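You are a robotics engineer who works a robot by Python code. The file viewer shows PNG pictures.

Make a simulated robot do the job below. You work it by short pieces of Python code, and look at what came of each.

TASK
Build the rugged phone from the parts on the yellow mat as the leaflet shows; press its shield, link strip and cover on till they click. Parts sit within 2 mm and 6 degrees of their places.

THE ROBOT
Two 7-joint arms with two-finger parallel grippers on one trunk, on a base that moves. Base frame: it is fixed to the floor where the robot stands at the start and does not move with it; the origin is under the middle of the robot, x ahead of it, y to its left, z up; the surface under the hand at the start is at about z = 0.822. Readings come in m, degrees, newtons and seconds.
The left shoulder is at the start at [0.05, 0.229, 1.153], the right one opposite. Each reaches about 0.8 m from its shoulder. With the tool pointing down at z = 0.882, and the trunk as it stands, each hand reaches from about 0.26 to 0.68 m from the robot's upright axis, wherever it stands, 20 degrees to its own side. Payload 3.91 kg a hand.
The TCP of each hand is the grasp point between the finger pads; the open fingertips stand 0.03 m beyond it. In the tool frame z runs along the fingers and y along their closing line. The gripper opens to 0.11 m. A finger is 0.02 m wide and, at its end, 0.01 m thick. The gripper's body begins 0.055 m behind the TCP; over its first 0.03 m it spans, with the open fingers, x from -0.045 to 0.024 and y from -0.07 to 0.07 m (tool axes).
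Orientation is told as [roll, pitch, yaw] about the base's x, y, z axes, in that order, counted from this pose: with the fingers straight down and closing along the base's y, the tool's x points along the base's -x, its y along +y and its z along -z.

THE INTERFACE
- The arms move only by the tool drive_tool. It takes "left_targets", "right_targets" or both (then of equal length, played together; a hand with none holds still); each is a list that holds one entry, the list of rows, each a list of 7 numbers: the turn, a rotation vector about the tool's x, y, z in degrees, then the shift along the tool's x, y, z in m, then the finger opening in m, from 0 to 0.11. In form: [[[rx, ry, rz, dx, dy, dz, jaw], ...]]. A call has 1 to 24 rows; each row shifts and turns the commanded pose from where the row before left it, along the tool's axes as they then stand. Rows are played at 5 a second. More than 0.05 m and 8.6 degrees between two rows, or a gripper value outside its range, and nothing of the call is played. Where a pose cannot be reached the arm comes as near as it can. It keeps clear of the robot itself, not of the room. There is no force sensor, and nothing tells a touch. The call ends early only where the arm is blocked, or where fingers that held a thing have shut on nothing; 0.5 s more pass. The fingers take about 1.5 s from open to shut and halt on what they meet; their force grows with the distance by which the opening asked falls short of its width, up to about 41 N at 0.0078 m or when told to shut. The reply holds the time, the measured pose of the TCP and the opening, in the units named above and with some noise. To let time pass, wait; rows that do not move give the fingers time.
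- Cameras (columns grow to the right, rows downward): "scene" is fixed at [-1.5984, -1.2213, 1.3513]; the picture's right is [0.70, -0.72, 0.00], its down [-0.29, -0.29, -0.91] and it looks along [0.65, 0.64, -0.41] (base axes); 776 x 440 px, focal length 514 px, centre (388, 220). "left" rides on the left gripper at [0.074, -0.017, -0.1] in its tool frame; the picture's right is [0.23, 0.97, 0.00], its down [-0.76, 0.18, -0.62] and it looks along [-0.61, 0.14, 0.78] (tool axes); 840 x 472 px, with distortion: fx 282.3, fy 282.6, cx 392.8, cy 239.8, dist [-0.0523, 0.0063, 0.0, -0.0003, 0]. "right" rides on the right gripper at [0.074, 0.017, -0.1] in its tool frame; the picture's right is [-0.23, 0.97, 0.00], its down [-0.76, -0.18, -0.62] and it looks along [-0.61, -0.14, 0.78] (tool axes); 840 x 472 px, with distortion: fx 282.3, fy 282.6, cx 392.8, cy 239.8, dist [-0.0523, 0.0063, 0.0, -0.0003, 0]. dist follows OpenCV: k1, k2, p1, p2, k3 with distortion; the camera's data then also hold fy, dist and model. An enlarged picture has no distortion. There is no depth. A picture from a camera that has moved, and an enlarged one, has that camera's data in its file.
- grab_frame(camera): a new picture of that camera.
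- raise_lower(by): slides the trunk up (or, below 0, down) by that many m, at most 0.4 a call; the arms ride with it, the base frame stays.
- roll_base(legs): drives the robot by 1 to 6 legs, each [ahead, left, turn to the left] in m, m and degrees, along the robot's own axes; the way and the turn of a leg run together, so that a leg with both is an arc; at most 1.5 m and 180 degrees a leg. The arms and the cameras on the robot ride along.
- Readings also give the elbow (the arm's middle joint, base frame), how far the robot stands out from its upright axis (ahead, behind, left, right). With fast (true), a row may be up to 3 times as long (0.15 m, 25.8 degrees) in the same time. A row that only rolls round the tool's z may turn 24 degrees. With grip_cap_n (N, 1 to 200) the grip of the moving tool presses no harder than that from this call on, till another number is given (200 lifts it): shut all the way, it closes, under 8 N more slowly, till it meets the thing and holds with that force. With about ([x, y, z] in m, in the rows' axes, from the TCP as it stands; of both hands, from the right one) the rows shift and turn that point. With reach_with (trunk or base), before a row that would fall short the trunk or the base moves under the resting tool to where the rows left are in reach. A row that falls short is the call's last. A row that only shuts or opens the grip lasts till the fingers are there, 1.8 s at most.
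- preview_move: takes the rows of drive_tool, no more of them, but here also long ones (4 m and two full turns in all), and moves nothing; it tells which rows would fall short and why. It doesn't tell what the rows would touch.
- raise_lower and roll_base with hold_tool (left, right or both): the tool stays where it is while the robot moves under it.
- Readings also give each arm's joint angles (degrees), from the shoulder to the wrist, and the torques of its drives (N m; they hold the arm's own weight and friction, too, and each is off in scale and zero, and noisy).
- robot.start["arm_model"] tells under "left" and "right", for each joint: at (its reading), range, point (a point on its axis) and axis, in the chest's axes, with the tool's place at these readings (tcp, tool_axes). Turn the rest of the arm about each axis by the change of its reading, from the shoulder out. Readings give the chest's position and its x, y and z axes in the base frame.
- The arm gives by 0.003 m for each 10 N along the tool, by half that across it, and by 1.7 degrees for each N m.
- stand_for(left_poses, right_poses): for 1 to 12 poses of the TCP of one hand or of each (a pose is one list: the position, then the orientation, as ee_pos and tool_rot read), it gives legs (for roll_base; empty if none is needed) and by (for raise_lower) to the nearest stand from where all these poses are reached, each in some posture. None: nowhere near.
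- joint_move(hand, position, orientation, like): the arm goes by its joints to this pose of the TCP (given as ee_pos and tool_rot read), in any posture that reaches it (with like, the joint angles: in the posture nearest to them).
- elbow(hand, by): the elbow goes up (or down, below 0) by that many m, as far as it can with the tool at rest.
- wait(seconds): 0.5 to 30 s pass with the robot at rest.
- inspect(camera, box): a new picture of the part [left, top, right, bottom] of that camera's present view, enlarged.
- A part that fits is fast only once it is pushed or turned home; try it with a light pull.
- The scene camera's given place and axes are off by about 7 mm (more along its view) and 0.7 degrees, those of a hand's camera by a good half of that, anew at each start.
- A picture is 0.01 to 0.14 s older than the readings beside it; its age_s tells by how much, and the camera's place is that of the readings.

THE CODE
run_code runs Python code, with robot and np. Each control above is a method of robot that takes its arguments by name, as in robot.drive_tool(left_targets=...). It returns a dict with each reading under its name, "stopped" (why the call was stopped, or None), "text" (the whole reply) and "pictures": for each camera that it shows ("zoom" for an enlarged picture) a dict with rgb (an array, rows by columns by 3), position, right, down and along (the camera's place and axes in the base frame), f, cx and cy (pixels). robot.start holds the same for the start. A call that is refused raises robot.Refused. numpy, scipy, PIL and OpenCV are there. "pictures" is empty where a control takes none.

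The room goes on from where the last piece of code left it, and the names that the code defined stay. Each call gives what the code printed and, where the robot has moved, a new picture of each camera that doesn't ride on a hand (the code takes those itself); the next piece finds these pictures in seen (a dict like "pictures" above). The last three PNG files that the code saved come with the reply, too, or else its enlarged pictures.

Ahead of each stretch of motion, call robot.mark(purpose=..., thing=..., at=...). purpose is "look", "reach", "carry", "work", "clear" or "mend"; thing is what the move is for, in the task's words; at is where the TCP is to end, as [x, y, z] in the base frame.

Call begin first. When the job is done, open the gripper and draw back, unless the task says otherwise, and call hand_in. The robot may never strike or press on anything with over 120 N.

Request:
begin()

```text
The code runs in /workdir/runs/start0.
clock: 0.0
left_ee_pos: [0.4084, 0.0859, 1.1618]
left_tool_rot: [-0.1, 0.1, 0.2]
left_width: 0.1101
left_joint angles: [110.4, 27.7, -78.9, 97.2, -68.6, 107.3, -105.3]
left_joint torques: [12.38, 0.11, 5.59, -0.98, -0.11, -0.05, -0.03]
left_elbow: [0.3176, 0.3572, 1.2555]
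right_ee_pos: [0.4054, -0.2999, 1.1566]
right_tool_rot: [0.0, 0.0, 0.0]
right_width: 0.1099
right_joint angles: [-20.3, 133.7, 32.9, 102.9, -49.4, 85.9, -148.1]
right_joint torques: [9.53, 6.3, 4.49, -4.41, 0.0, 0.03, 0.04]
right_elbow: [0.1447, -0.4452, 1.3568]
trunk travel left (down, up): [-0.373, 0.13]
robot x, y, heading: [0.0002, -0.0016, -0.1]
stands out: [0.453, 0.295, 0.419, 0.52]
chest position: [0.0011, -0.0003, 1.1532]
chest axes: [[1.0, 0.0, 0.0], [0.0, 1.0, 0.0], [0.0, 0.0, 1.0]]
at 0 s; pictures: scene
```

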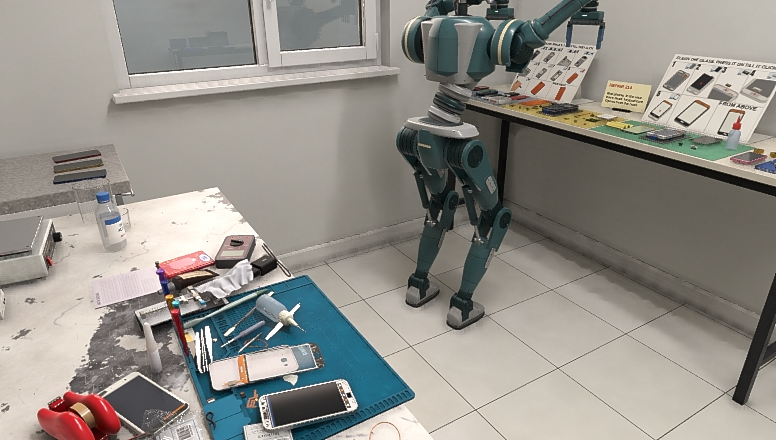

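```python
from PIL import Image
import cv2, json
def save(p,name):
    Image.fromarray(np.asarray(p['rgb']).astype(np.uint8)).save(name)
print(robot.start.keys())
print(robot.start['arm_model'])
L0=robot.grab_frame(camera='left')['pictures']; print(L0.keys())
L0=L0['left']; save(L0,'L0.png')
R0=robot.grab_frame(camera='right')['pictures']['right']; save(R0,'R0.png')
z=robot.inspect(camera='scene',box=[470,30,660,140])['pictures']['zoom']; save(z,'Z0.png')
print({k:v for k,v in L0.items() if k!='rgb'})
print({k:v for k,v in z.items() if k!='rgb'}, z['rgb'].shape)
```

```text
dict_keys(['stopped', 'text', 'clock', 'left_ee_pos', 'left_tool_rot', 'left_width', 'left_joint angles', 'left_joint torques', 'left_elbow', 'right_ee_pos', 'right_tool_rot', 'right_width', 'right_joint angles', 'right_joint torques', 'right_elbow', 'trunk travel left (down, up)', 'robot x, y, heading', 'stands out', 'chest position', 'chest axes', 'pictures', 'arm_model'])
{'left': {'at': [110.41, 27.67, -78.86, 97.22, -68.56, 107.34, -105.27], 'range': [[-66.0, 170.0], [-23.0, 147.0], [-147.0, 147.0], [2.0, 144.0], [-164.0, 164.0], [-115.0, 115.0], [-172.0, 172.0]], 'point': [[0.05, 0.1646, 0.0], [0.05, 0.229, 0.0], [0.1272, 0.2722, 0.0287], [0.3145, 0.3556, 0.1025], [0.3561, 0.2742, 0.1382], [0.4076, 0.0865, 0.1991], [0.4076, 0.0864, 0.1441]], 'axis': [[0.0, -1.0, 0.0], [-0.3487, 0.0, 0.9372], [-0.8301, -0.4643, -0.3088], [0.4262, -0.1712, -0.8883], [-0.2525, 0.9204, -0.2985], [0.9644, 0.2646, 0.0001], [-0.0003, 0.0004, 1.0]], 'slides': [False, False, False, False, False, False, False], 'tcp': [0.4077, 0.0864, 0.0091], 'tool_axes': [[-1.0, -0.0013, -0.0003], [-0.0013, 1.0, -0.0004], [0.0003, -0.0004, -1.0]]}, 'right': {'at': [-20.34, 133.75, 32.86, 102.87, -49.4, 85.92, -148.12], 'range': [[-66.0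, 170.0], [-23.0, 147.0], [-147.0, 147.0], [2.0, 144.0], [-164.0, 164.0], [-115.0, 115.0], [-172.0, 172.0]], 'point': [[0.05, -0.1646, 0.0], [0.05, -0.229, 0.0], [0.0724, -0.2962, 0.0603], [0.143, -0.4454, 0.2025], [0.2331, -0.4073, 0.2087], [0.4059, -0.2999, 0.1942], [0.4059, -0.2999, 0.1392]], 'axis': [[0.0, -1.0, 0.0], [-0.9376, 0.0, 0.3476], [0.2403, -0.7224, 0.6483], [-0.2978, 0.5808, 0.7576], [0.8472, 0.5266, -0.0708], [-0.5279, 0.8493, 0.0003], [0.0001, 0.0004, -1.0]], 'slides': [False, False, False, False, False, False, False], 'tcp': [0.4059, -0.2998, 0.0042], 'tool_axes': [[-1.0, 0.0002, -0.0001], [0.0002, 1.0, 0.0004], [0.0001, 0.0004, -1.0]]}}
dict_keys(['left'])
{'position': array([0.3343, 0.0701, 1.2614]), 'right': array([-2.287e-01,  9.734e-01, -4.000e-04]), 'down': array([0.7626, 0.1795, 0.6214]), 'along': array([ 0.605 ,  0.1419, -0.7835]), 'f': 282.3, 'cx': 392.8, 'cy': 239.8, 'fy': 282.6, 'dist': array([-0.0523,  0.0063,  0.    , -0.0003,  0.    ]), 'model': 'radial', 'age_s': 0.095}
{'position': array([-1.5984, -1.2213,  1.3513]), 'right': array([ 0.698 , -0.7161,  0.    ]), 'down': array([-0.2943, -0.2869, -0.9116]), 'along': array([ 0.6528,  0.6363, -0.411 ]), 'f': 2058.0, 'cx': -320.0, 'cy': 760.0, 'age_s': 0.091} (440, 776, 3)
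at 0 s; pictures: L0.png, R0.png, Z0.png
```

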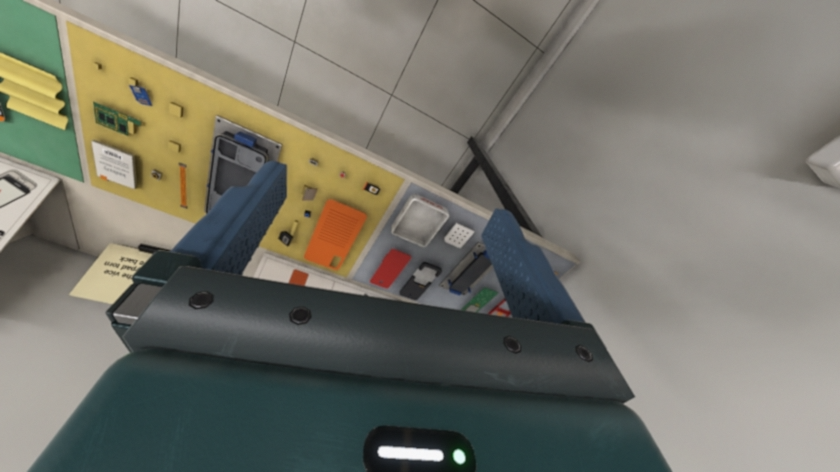

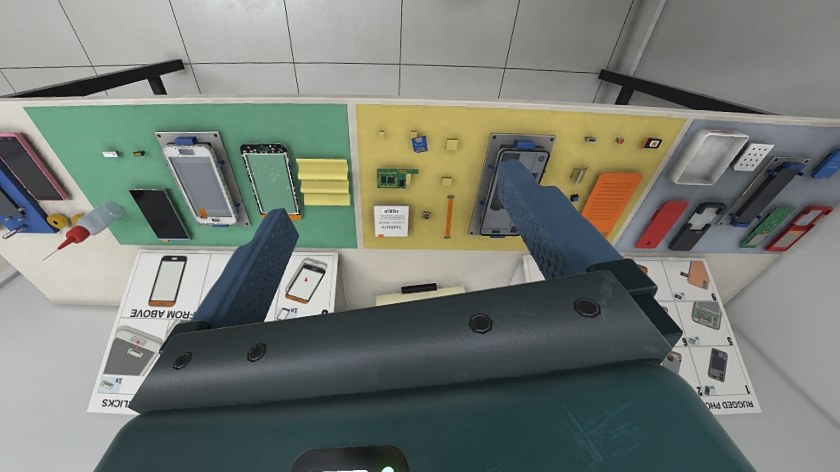

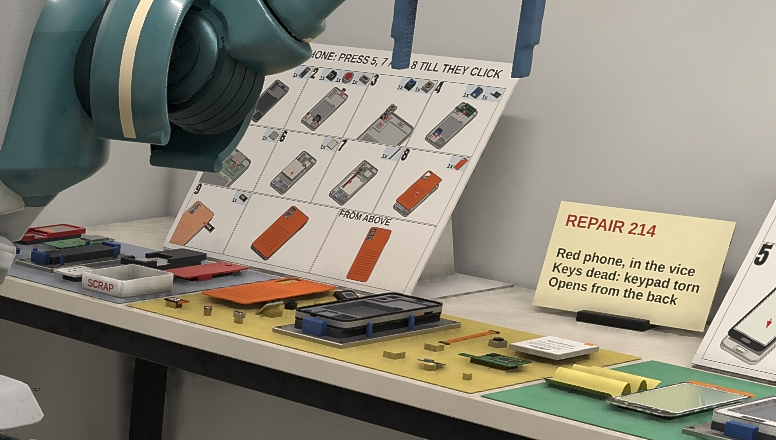

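```python
def zoom(cam,box,name=None,rot=False):
    p=robot.inspect(camera=cam,box=[int(b) for b in box])['pictures']['zoom']
    if name:
        im=Image.fromarray(np.asarray(p['rgb']).astype(np.uint8))
        if rot: im=im.rotate(180)
        im.save(name)
    return p
a=zoom('scene',[505,38,605,108],'a.png'); print(a['f'],a['rgb'].shape)
b=zoom('right',[350,100,560,260],'b.png',True); print(b['f'],b['rgb'].shape)
c=zoom('left',[200,110,420,290],'c.png',True)
```

```text
3234.0 (440, 776, 3)
813.3 (475, 840, 3)
at 0 s; pictures: a.png, b.png, c.png
```

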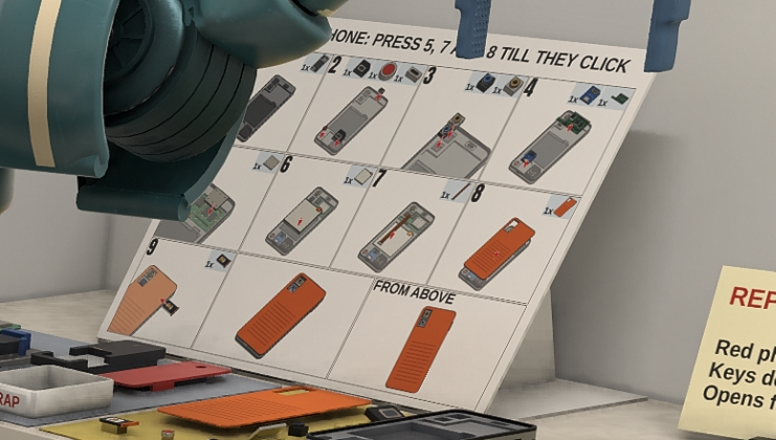

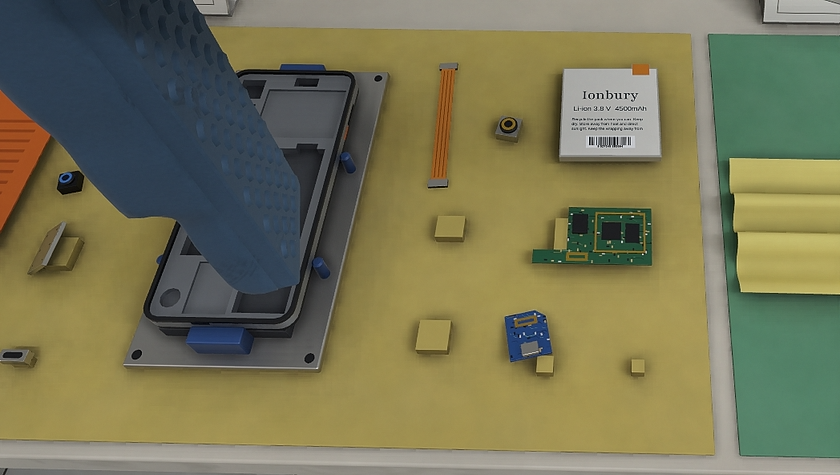

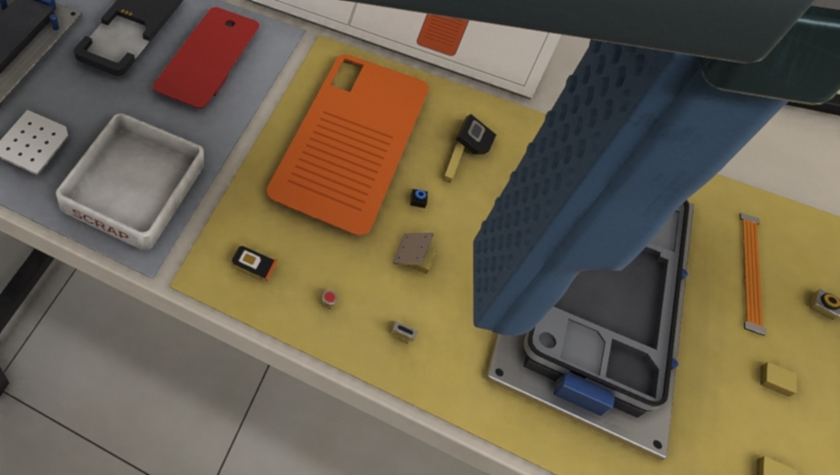

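```python
a=zoom('right',[630,245,790,420],'a.png',True); print(a['f'],a['rgb'].shape)
b=zoom('scene',[535,42,600,78],'b.png'); print(b['f'],b['rgb'].shape)
c=zoom('scene',[500,90,630,135],'c.png'); print(c['f'])
```

```text
687.8 (475, 840, 3)
6142.4 (440, 776, 3)
3071.2
at 0 s; pictures: a.png, b.png, c.png
```

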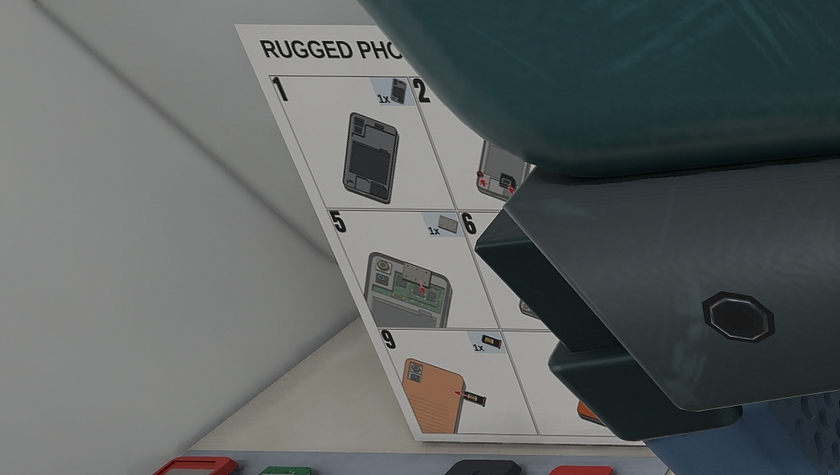

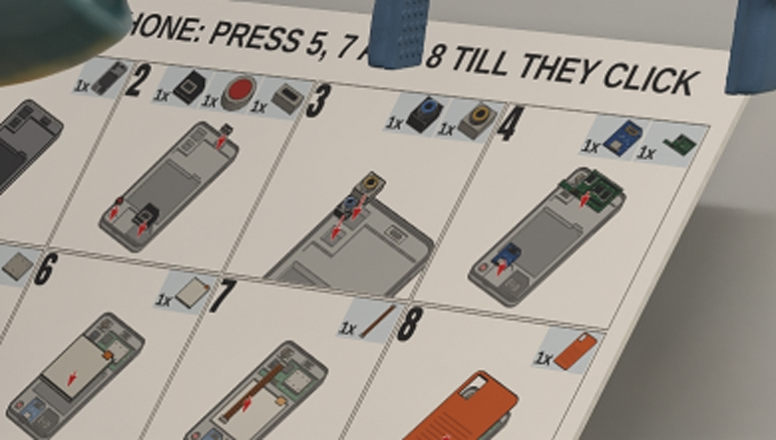

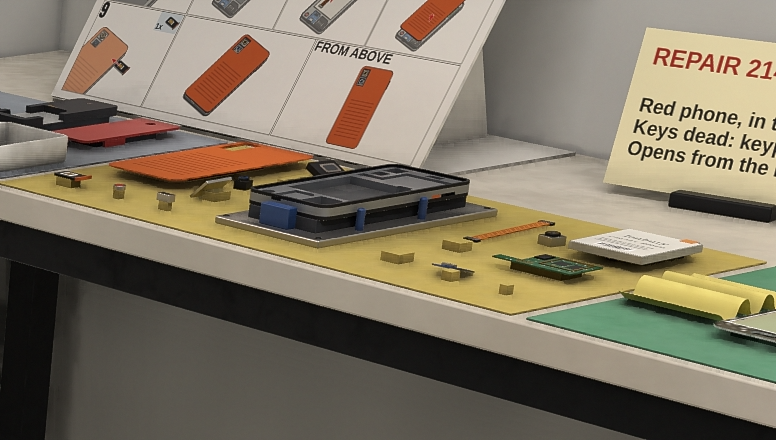

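```python
import time
t0=time.time()
rs=[robot.grab_frame(camera='left') for i in range(6)]
print(time.time()-t0)
print(rs[0].keys()); print(rs[0]['text'])
for r in rs:
    p=r['pictures']['left']; print(r.get('left_ee_pos'),r.get('left_tool_rot'),p['position'],p['along'],p['right'],r.get('clock'))
r=robot.inspect(camera='left',box=[300,150,440,229]); print(r['text']); print({k:v for k,v in r['pictures']['zoom'].items() if k!='rgb'})
print([m for m in dir(robot) if not m.startswith('_')])
```

```text
4.045294761657715
dict_keys(['stopped', 'text', 'taken', 'pictures'])
taken
None None [0.3343 0.0701 1.2614] [ 0.605   0.1419 -0.7835] [-2.287e-01  9.734e-01 -4.000e-04] None
None None [0.3343 0.0701 1.2614] [ 0.605   0.1419 -0.7835] [-2.287e-01  9.734e-01 -4.000e-04] None
None None [0.3343 0.0701 1.2614] [ 0.605   0.1419 -0.7835] [-2.287e-01  9.734e-01 -4.000e-04] None
None None [0.3343 0.0701 1.2614] [ 0.605   0.1419 -0.7835] [-2.287e-01  9.734e-01 -4.000e-04] None
None None [0.3343 0.0701 1.2614] [ 0.605   0.1419 -0.7835] [-2.287e-01  9.734e-01 -4.000e-04] None
None None [0.3343 0.0701 1.2614] [ 0.605   0.1419 -0.7835] [-2.287e-01  9.734e-01 -4.000e-04] None
5.94 times; it has an f, cx and cy of its own
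{'position': array([0.3343, 0.0701, 1.2614]), 'right': array([-2.287e-01,  9.734e-01, -4.000e-04]), 'down': array([0.7626, 0.1795, 0.6214]), 'along': array([ 0.605 ,  0.1419, -0.7835]), 'f': 1676.5, 'cx': 557.4, 'cy': 538.3, 'age_s': 0.095}
['Refused', 'start']
at 0 s; pictures: 017_zoom.png
```

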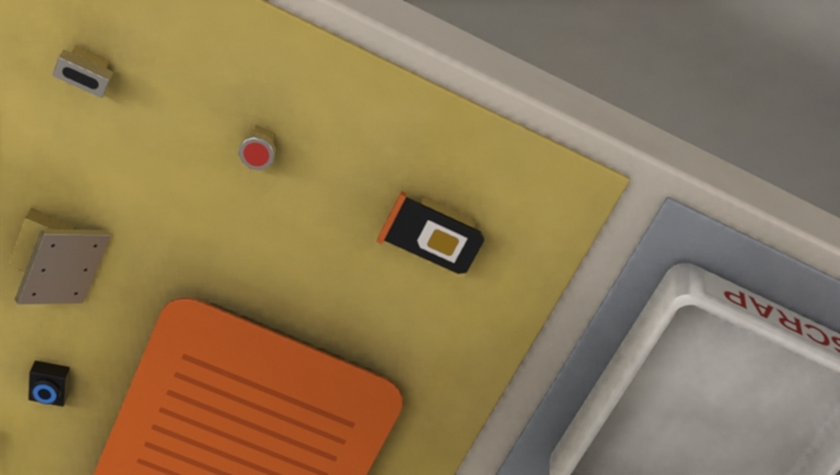

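```python
from scipy.spatial.transform import Rotation as Rot
import pickle
K0=np.array([[282.3,0,392.8],[0,282.6,239.8],[0,0,1]]); D0=np.array([-0.0523,0.0063,0,-0.0003,0])
FM=1690.
def mosaic(cam,box,tw=140,th=79,F=FM):
    l,t,r,b=box
    nx=max(1,int(np.ceil((r-l-tw)/(tw*0.88)))+1); ny=max(1,int(np.ceil((b-t-th)/(th*0.85)))+1)
    xs=np.linspace(l,r-tw,nx) if nx>1 else [(l+r-tw)/2]; ys=np.linspace(t,b-th,ny) if ny>1 else [(t+b-th)/2]
    tiles=[]
    for y in ys:
        for x in xs:
            x0=int(np.clip(round(x),0,840-tw)); y0=int(np.clip(round(y),0,472-th))
            tiles.append(zoom(cam,[x0,y0,x0+tw,y0+th]))
    ext=np.array([[(-p['cx'])/p['f'],(-p['cy'])/p['f'],(p['rgb'].shape[1]-1-p['cx'])/p['f'],(p['rgb'].shape[0]-1-p['cy'])/p['f']] for p in tiles])
    x0,y0=ext[:,0].min(),ext[:,1].min(); x1,y1=ext[:,2].max(),ext[:,3].max()
    cx,cy=-round(x0*F),-round(y0*F); W,H=int((x1-x0)*F)+1,int((y1-y0)*F)+1
    acc=np.zeros((H,W,3),np.float32); w=np.zeros((H,W),np.float32)
    for p in tiles:
        s=F/p['f']; M=np.array([[s,0,cx-s*p['cx']],[0,s,cy-s*p['cy']]])
        im=cv2.warpAffine(np.asarray(p['rgb']).astype(np.float32),M,(W,H),flags=cv2.INTER_CUBIC,borderMode=cv2.BORDER_REPLICATE)
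        h_,w_=p['rgb'].shape[:2]
        m=np.minimum.outer(np.minimum(np.arange(h_),np.arange(h_)[::-1]),np.minimum(np.arange(w_),np.arange(w_)[::-1])).astype(np.float32); m=np.clip(m,0,10)
        mm=cv2.warpAffine(m,M,(W,H))
        acc+=im*mm[...,None]; w+=mm
    p=tiles[0]
    return dict(rgb=np.clip(acc/np.maximum(w,1e-6)[...,None],0,255).astype(np.uint8),f=F,cx=cx,cy=cy,cam=cam,
        position=np.array(p['position']),right=np.array(p['right']),down=np.array(p['down']),along=np.array(p['along']))
def ortho_R(M):
    U,_,Vt=np.linalg.svd(M); return U@Vt
CAL={'left':(np.zeros(3),np.zeros(3)),'right':(np.zeros(3),np.zeros(3)),'scene':(np.zeros(3),np.zeros(3))}
def campose(p):
    R=ortho_R(np.c_[p['right'],p['down'],p['along']]); c=np.array(p['position'])
    if 'pose' in p: return p['pose']
    dr,dt=CAL[p.get('cam','scene')]
    return R@Rot.from_rotvec(dr).as_matrix(), c+R@dt
def proj(p,X):
    R,c=campose(p); q=(np.atleast_2d(X)-c)@R
    return np.c_[p['f']*q[:,0]/q[:,2]+p['cx'],p['f']*q[:,1]/q[:,2]+p['cy']]
def ray(p,uv):
    R,c=campose(p); uv=np.atleast_2d(uv).astype(float)
    d=np.c_[(uv[:,0]-p['cx'])/p['f'],(uv[:,1]-p['cy'])/p['f'],np.ones(len(uv))]@R.T
    return c,d/np.linalg.norm(d,axis=1,keepdims=True)
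def back(p,uv,z):
    c,d=ray(p,uv); return c+d*((z-c[2])/d[:,2])[:,None]
def top(p,x0,x1,y0,y1,z,res=0.0003,grid=0.01,name=None):
    # top view: up = +x, left = +y
    xs=np.arange(x1,x0,-res); ys=np.arange(y1,y0,-res)
    X,Y=np.meshgrid(xs,ys,indexing='ij')
    uv=proj(p,np.c_[X.ravel(),Y.ravel(),np.full(X.size,z)]).reshape(X.shape+(2,)).astype(np.float32)
    im=cv2.remap(np.asarray(p['rgb']).astype(np.uint8),uv[...,0],uv[...,1],cv2.INTER_CUBIC)
    if grid:
        im=im.copy()
        for x in np.arange(np.ceil(x0/grid)*grid,x1,grid):
            v=int(round((x1-x)/res)); cv2.putText(im,'%.0f'%(x*1000),(0,v+4),0,0.35,(255,255,255),1)
            for y in np.arange(np.ceil(y0/grid)*grid,y1,grid):
                u=int(round((y1-y)/res)); cv2.drawMarker(im,(u,v),(0,255,255),cv2.MARKER_CROSS,4,1)
        for y in np.arange(np.ceil(y0/grid)*grid,y1,grid):
            u=int(round((y1-y)/res)); cv2.putText(im,'%.0f'%(y*1000),(u-12,10),0,0.35,(255,255,255),1)
    if name: Image.fromarray(im).save(name)
    return im
V={}
V['L0']=mosaic('left',[50,10,420,300]); V['R0']=mosaic('right',[345,95,700,260])
print(V['L0']['rgb'].shape,V['R0']['rgb'].shape)
top(V['L0'],0.28,0.56,-0.32,0.2,0.826,0.0003,0.02,'a.png'); top(V['R0'],0.28,0.56,-0.32,0.2,0.826,0.0003,0.02,'b.png');
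```

```text
(1920, 2461, 3) (1079, 2275, 3)
at 0 s; pictures: a.png, b.png
```

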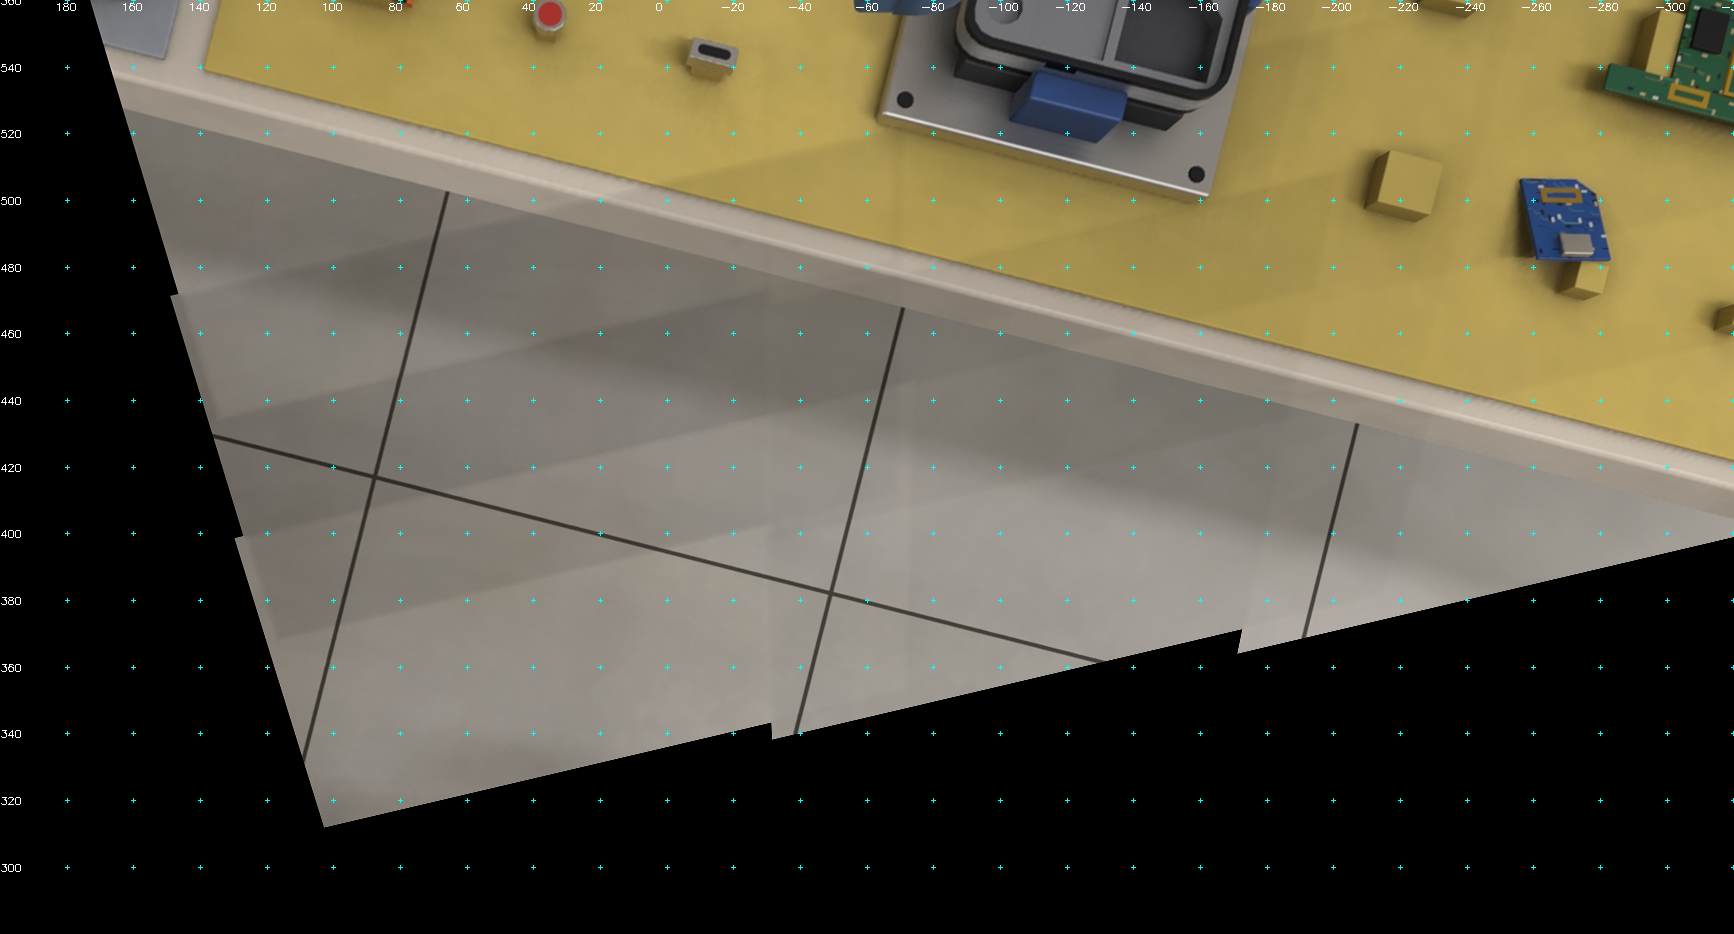

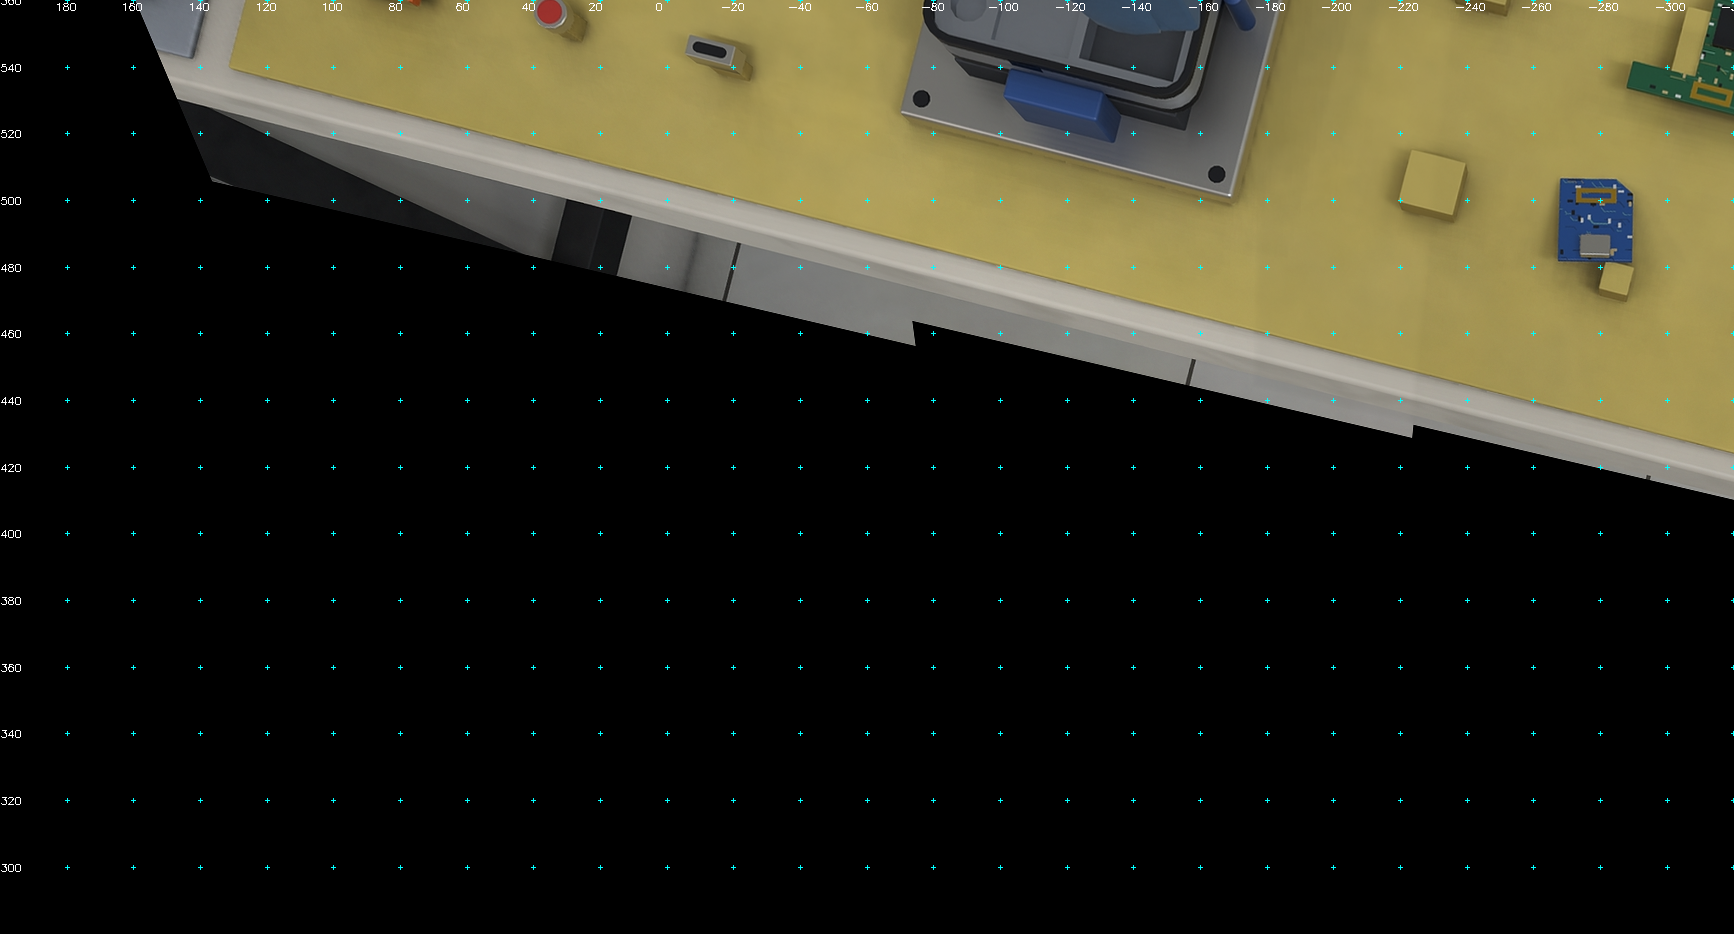

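```python
top(V['L0'],0.40,0.76,-0.44,0.16,0.824,0.00033,0.02,'a.png'); top(V['R0'],0.40,0.76,-0.44,0.16,0.824,0.00033,0.02,'b.png');
```

```text
at 0 s; pictures: a.png, b.png
```

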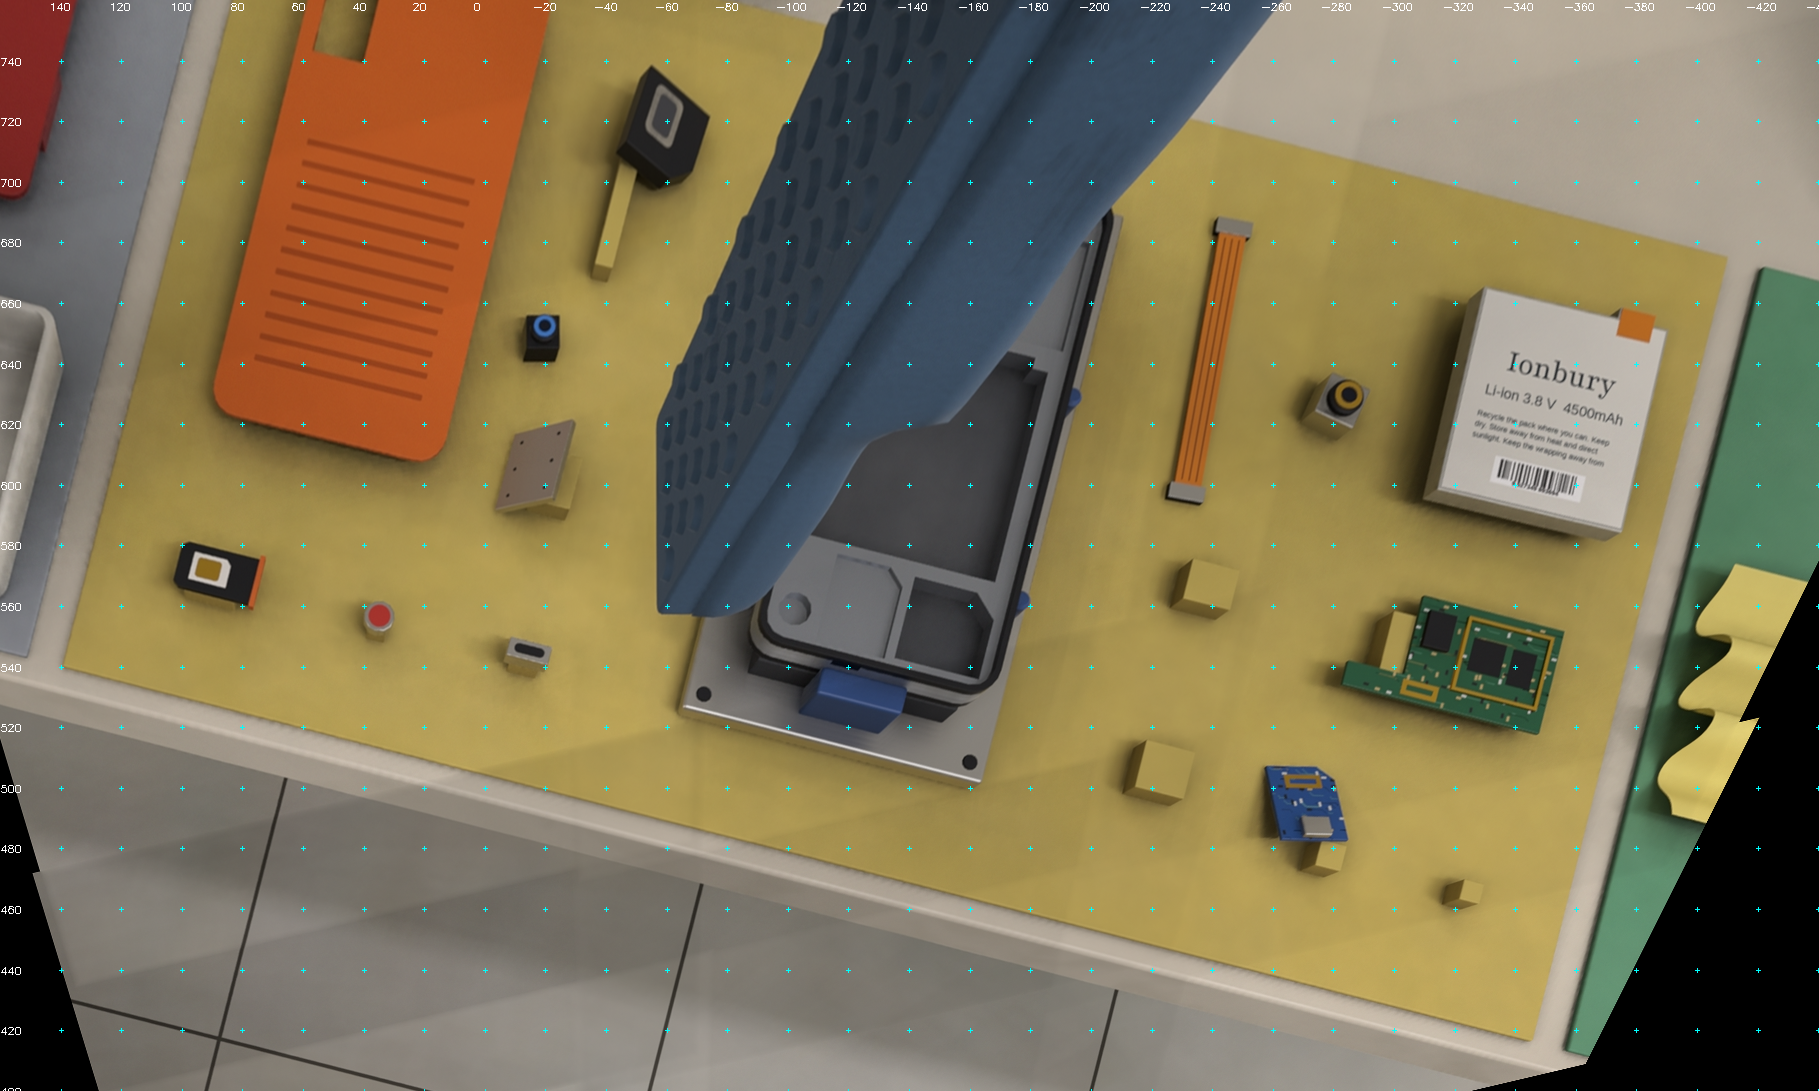

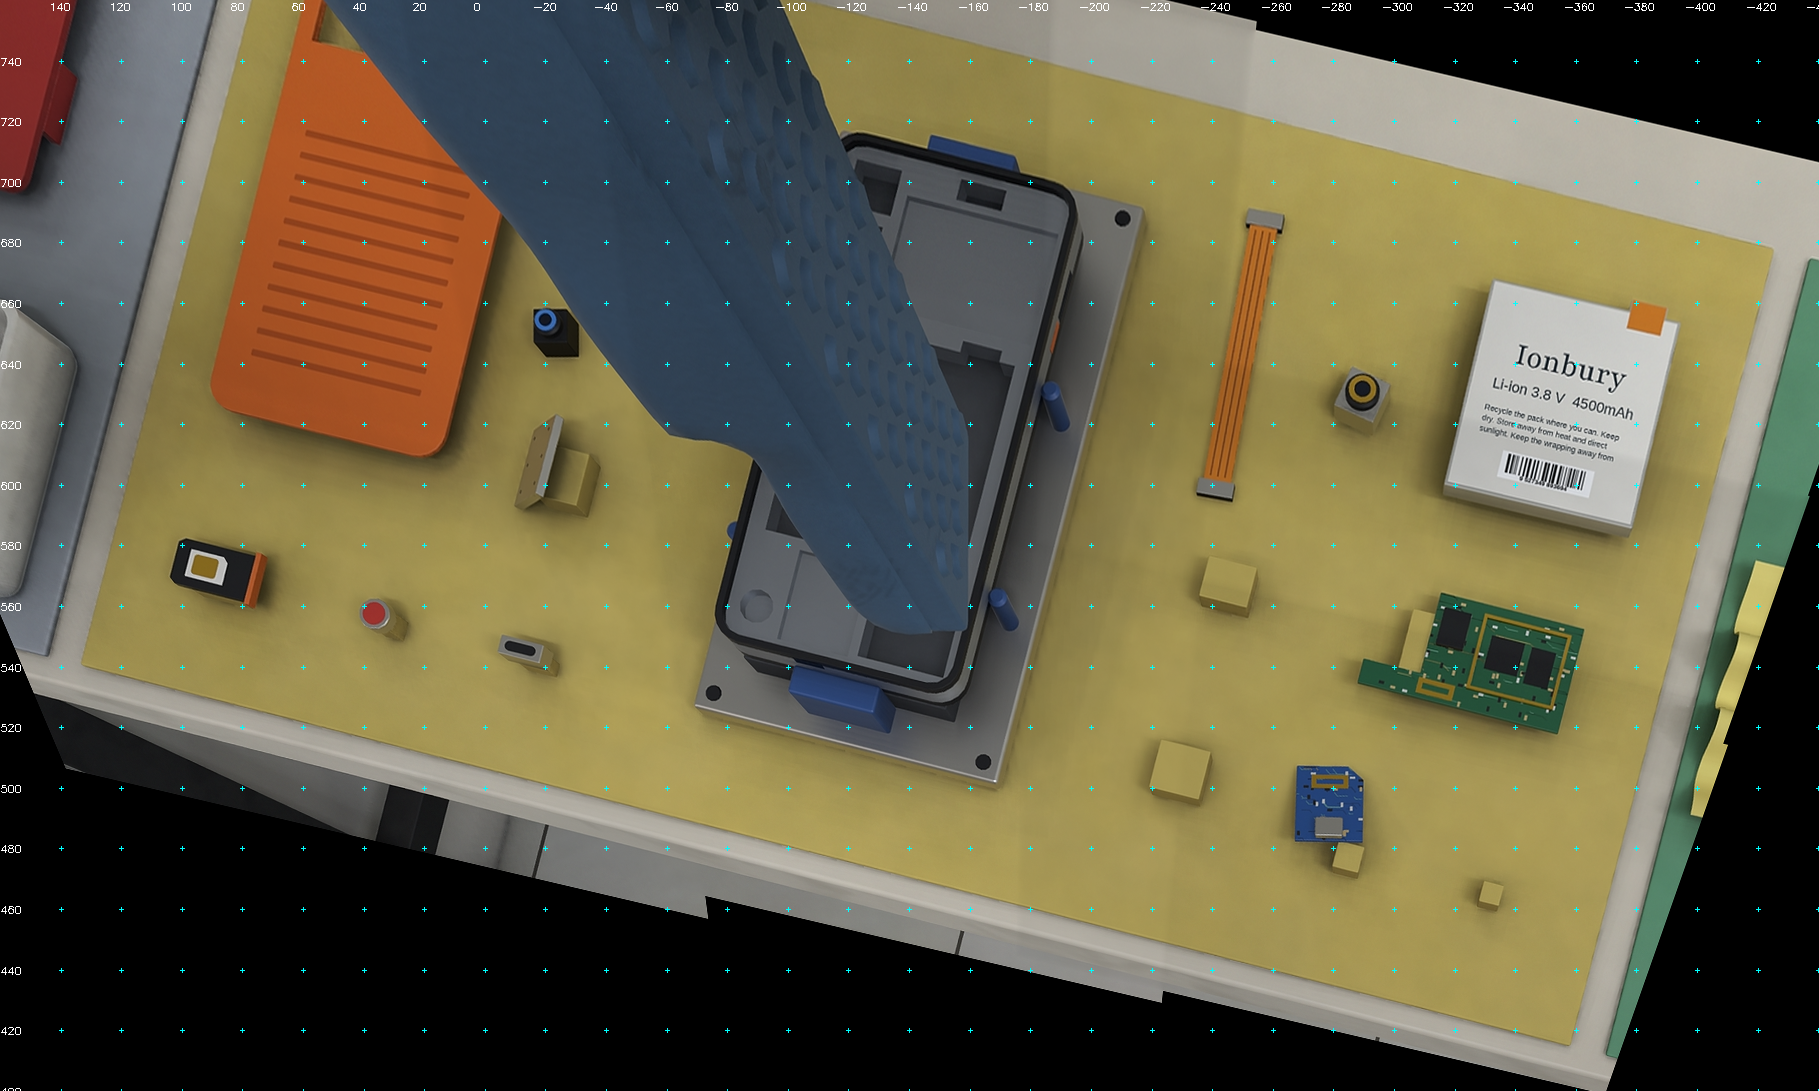

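```python
def crop(p,X,half=80,s=4,rot=True,grid=20,pts=None,uv=None,lines=None,gain=1.0,gamma=1.0):
    u,v=proj(p,X)[0] if uv is None else uv
    hx,hy=(half,half) if np.isscalar(half) else half
    u0,v0=int(round(u))-hx,int(round(v))-hy
    W,H=int(2*hx*s),int(2*hy*s)
    if rot: M=np.array([[-s,0,s*(u0+2*hx)],[0,-s,s*(v0+2*hy)]],float)
    else: M=np.array([[s,0,-s*u0],[0,s,-s*v0]],float)
    im=cv2.warpAffine(np.asarray(p['rgb']).astype(np.uint8),M,(W,H),flags=cv2.INTER_CUBIC)
    if gain!=1 or gamma!=1: im=np.clip(255*(im/255.*gain)**gamma,0,255).astype(np.uint8)
    f=lambda q: (M@np.r_[q,1])
    if grid:
        for a in range((u0//grid+1)*grid,u0+2*hx,grid):
            x=int(round(f([a,0])[0])); cv2.line(im,(x,0),(x,8),(255,255,255),1); cv2.putText(im,str(a),(x-14,20),0,0.38,(255,255,255),1)
            for b in range((v0//grid+1)*grid,v0+2*hy,grid):
                y=int(round(f([a,b])[1])); cv2.drawMarker(im,(x,y),(0,255,255),cv2.MARKER_CROSS,3,1)
        for b in range((v0//grid+1)*grid,v0+2*hy,grid):
            y=int(round(f([0,b])[1])); cv2.putText(im,str(b),(0,y+4),0,0.38,(255,255,255),1)
    if pts is not None:
        for q in proj(p,pts):
            cv2.circle(im,tuple(int(round(t*16)) for t in f(q)),40,(255,0,255),1,cv2.LINE_AA,4)
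    if lines is not None:
        for ln in lines:
            q=np.array([f(a) for a in proj(p,ln)]); cv2.polylines(im,[np.round(q*16).astype(np.int32)],False,(0,255,0),1,cv2.LINE_AA,4)
    crop.M=M
    return im
SH={}
def sheet(items,name,cols=2):
    # items: list of (view key, kwargs); remembers the maps so that picture coordinates can be read back
    ims=[];info=[]
    for k,kw in items:
        ims.append(crop(V[k],**{'X':None,**kw})); info.append((k,crop.M.copy()))
    h=max(i.shape[0] for i in ims); w=max(i.shape[1] for i in ims); rows=(len(ims)+cols-1)//cols
    out=np.zeros((rows*h,min(cols,len(ims))*w,3),np.uint8)
    for n,i in enumerate(ims): out[(n//cols)*h:(n//cols)*h+i.shape[0],(n%cols)*w:(n%cols)*w+i.shape[1]]=i
    Image.fromarray(out).save(name+'.png'); SH[name]=(info,w,h,cols)
def rd(name,x,y):
    info,w,h,cols=SH[name]; n=int(y//h)*cols+int(x//w); k,M=info[n]
    return k,np.linalg.solve(M[:,:2],np.array([x%w,y%h])-M[:,2])
def tri(obs):
    A=np.zeros((3,3));b=np.zeros(3)
    for k,uv in obs:
        c,d=ray(V[k],uv); P=np.eye(3)-np.outer(d[0],d[0]); A+=P;b+=P@c
    X=np.linalg.solve(A,b); return X,[np.round(proj(V[k],X)[0]-uv,1).tolist() for k,uv in obs]
V['S0']=zoom('scene',[500,80,630,154]); V['S0']['cam']='scene'
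np.set_printoptions(precision=4,suppress=True,linewidth=160)
sheet([(k,dict(X=[0.705,-0.055,0.824],half=100,s=4,gamma=0.7)) for k in['L0']]+[('S0',dict(X=[0.7,-0.055,0.83],half=50,s=8,gamma=0.7))],'a')
sheet([(k,dict(X=[0.605,-0.02,0.824],half=75,s=4)) for k in['L0','R0']]+[('S0',dict(X=[0.6,-0.02,0.83],half=37,s=8))],'b',3)
sheet([(k,dict(X=[0.49,-0.275,0.824],half=75,s=4)) for k in['L0','R0']]+[('S0',dict(X=[0.49,-0.275,0.83],half=37,s=8))],'c',3)
```

```text
at 0 s; pictures: a.png, b.png, c.png
```

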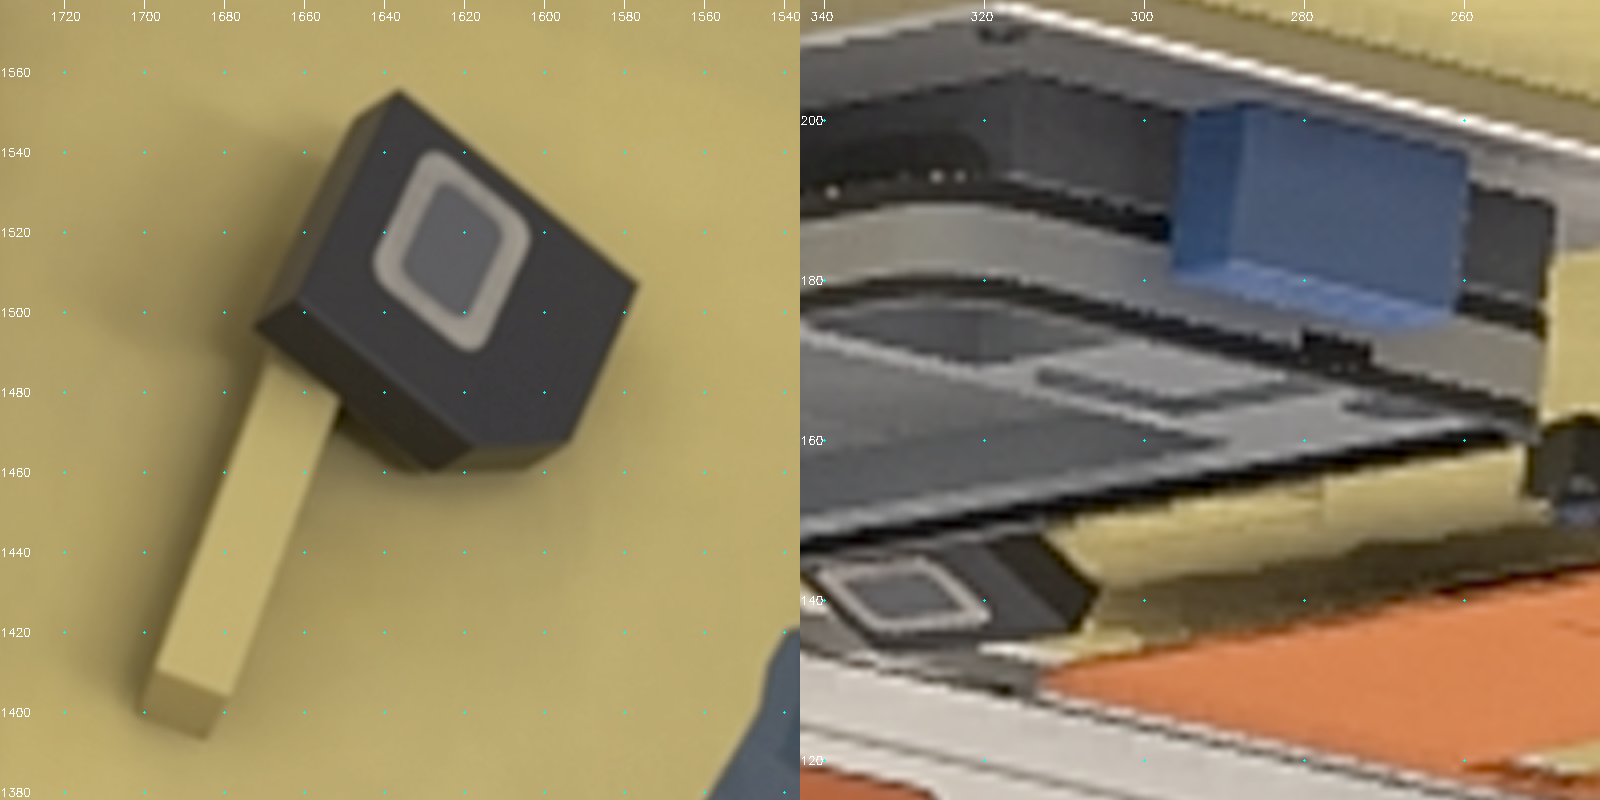

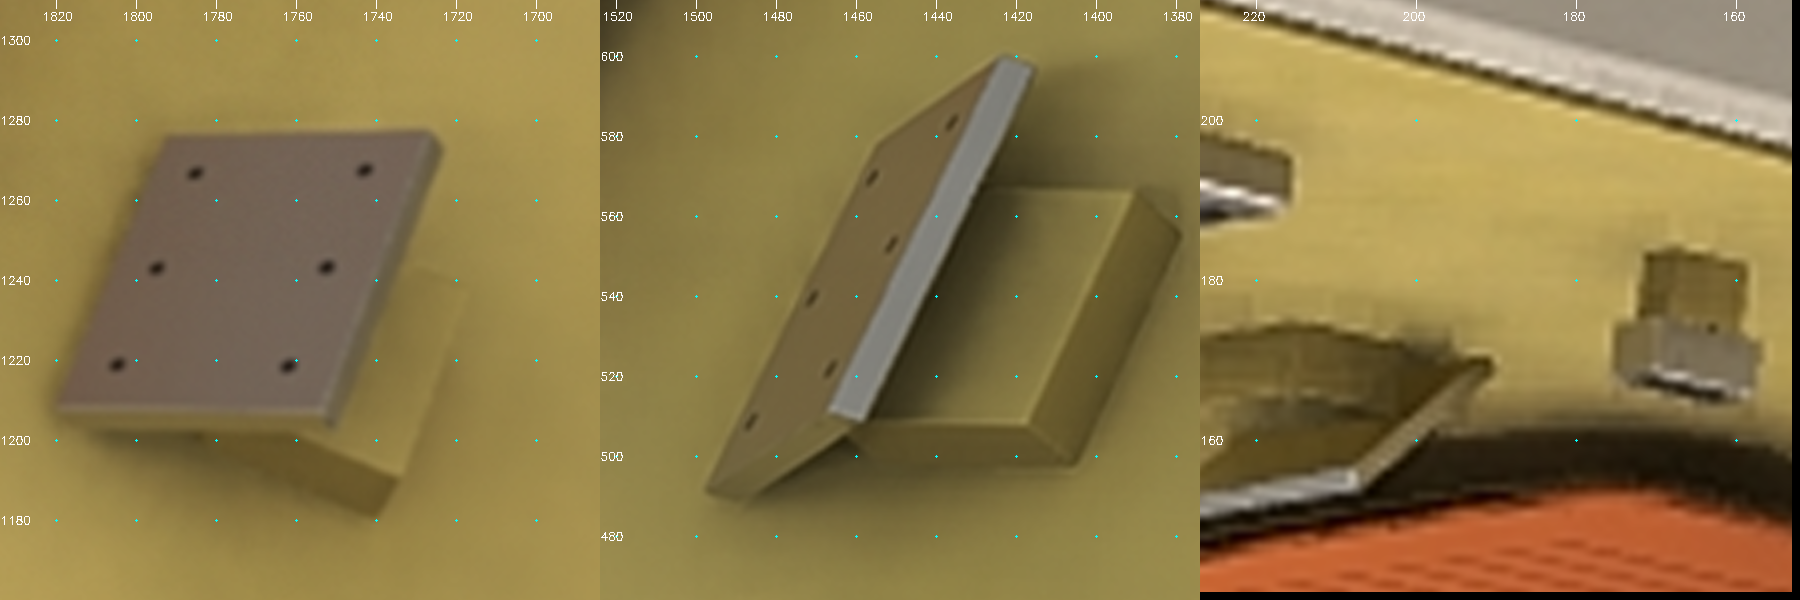

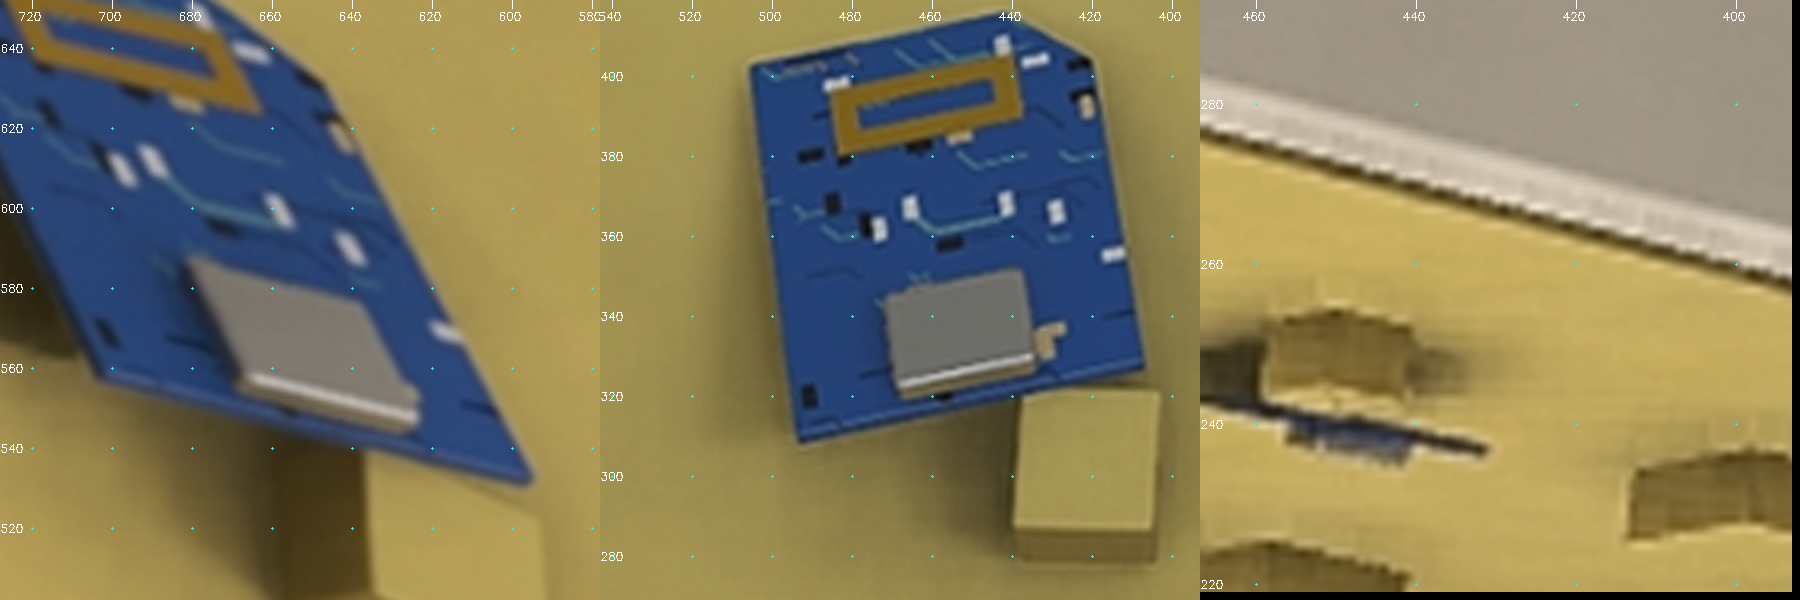

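```python
a=zoom('scene',[545,0,635,55],'a.png')
V['Rf']=mosaic('right',[150,140,640,340]); 
Image.fromarray(V['Rf']['rgb']).resize((V['Rf']['rgb'].shape[1]//2,V['Rf']['rgb'].shape[0]//2)).save('b.png')
V['Lf']=mosaic('left',[150,140,620,340]); 
Image.fromarray(V['Lf']['rgb']).resize((V['Lf']['rgb'].shape[1]//2,V['Lf']['rgb'].shape[0]//2)).save('c.png')
print(V['Rf']['rgb'].shape,V['Lf']['rgb'].shape)
```

```text
(1264, 3070, 3) (1260, 2935, 3)
at 0 s; pictures: a.png, b.png, c.png
```

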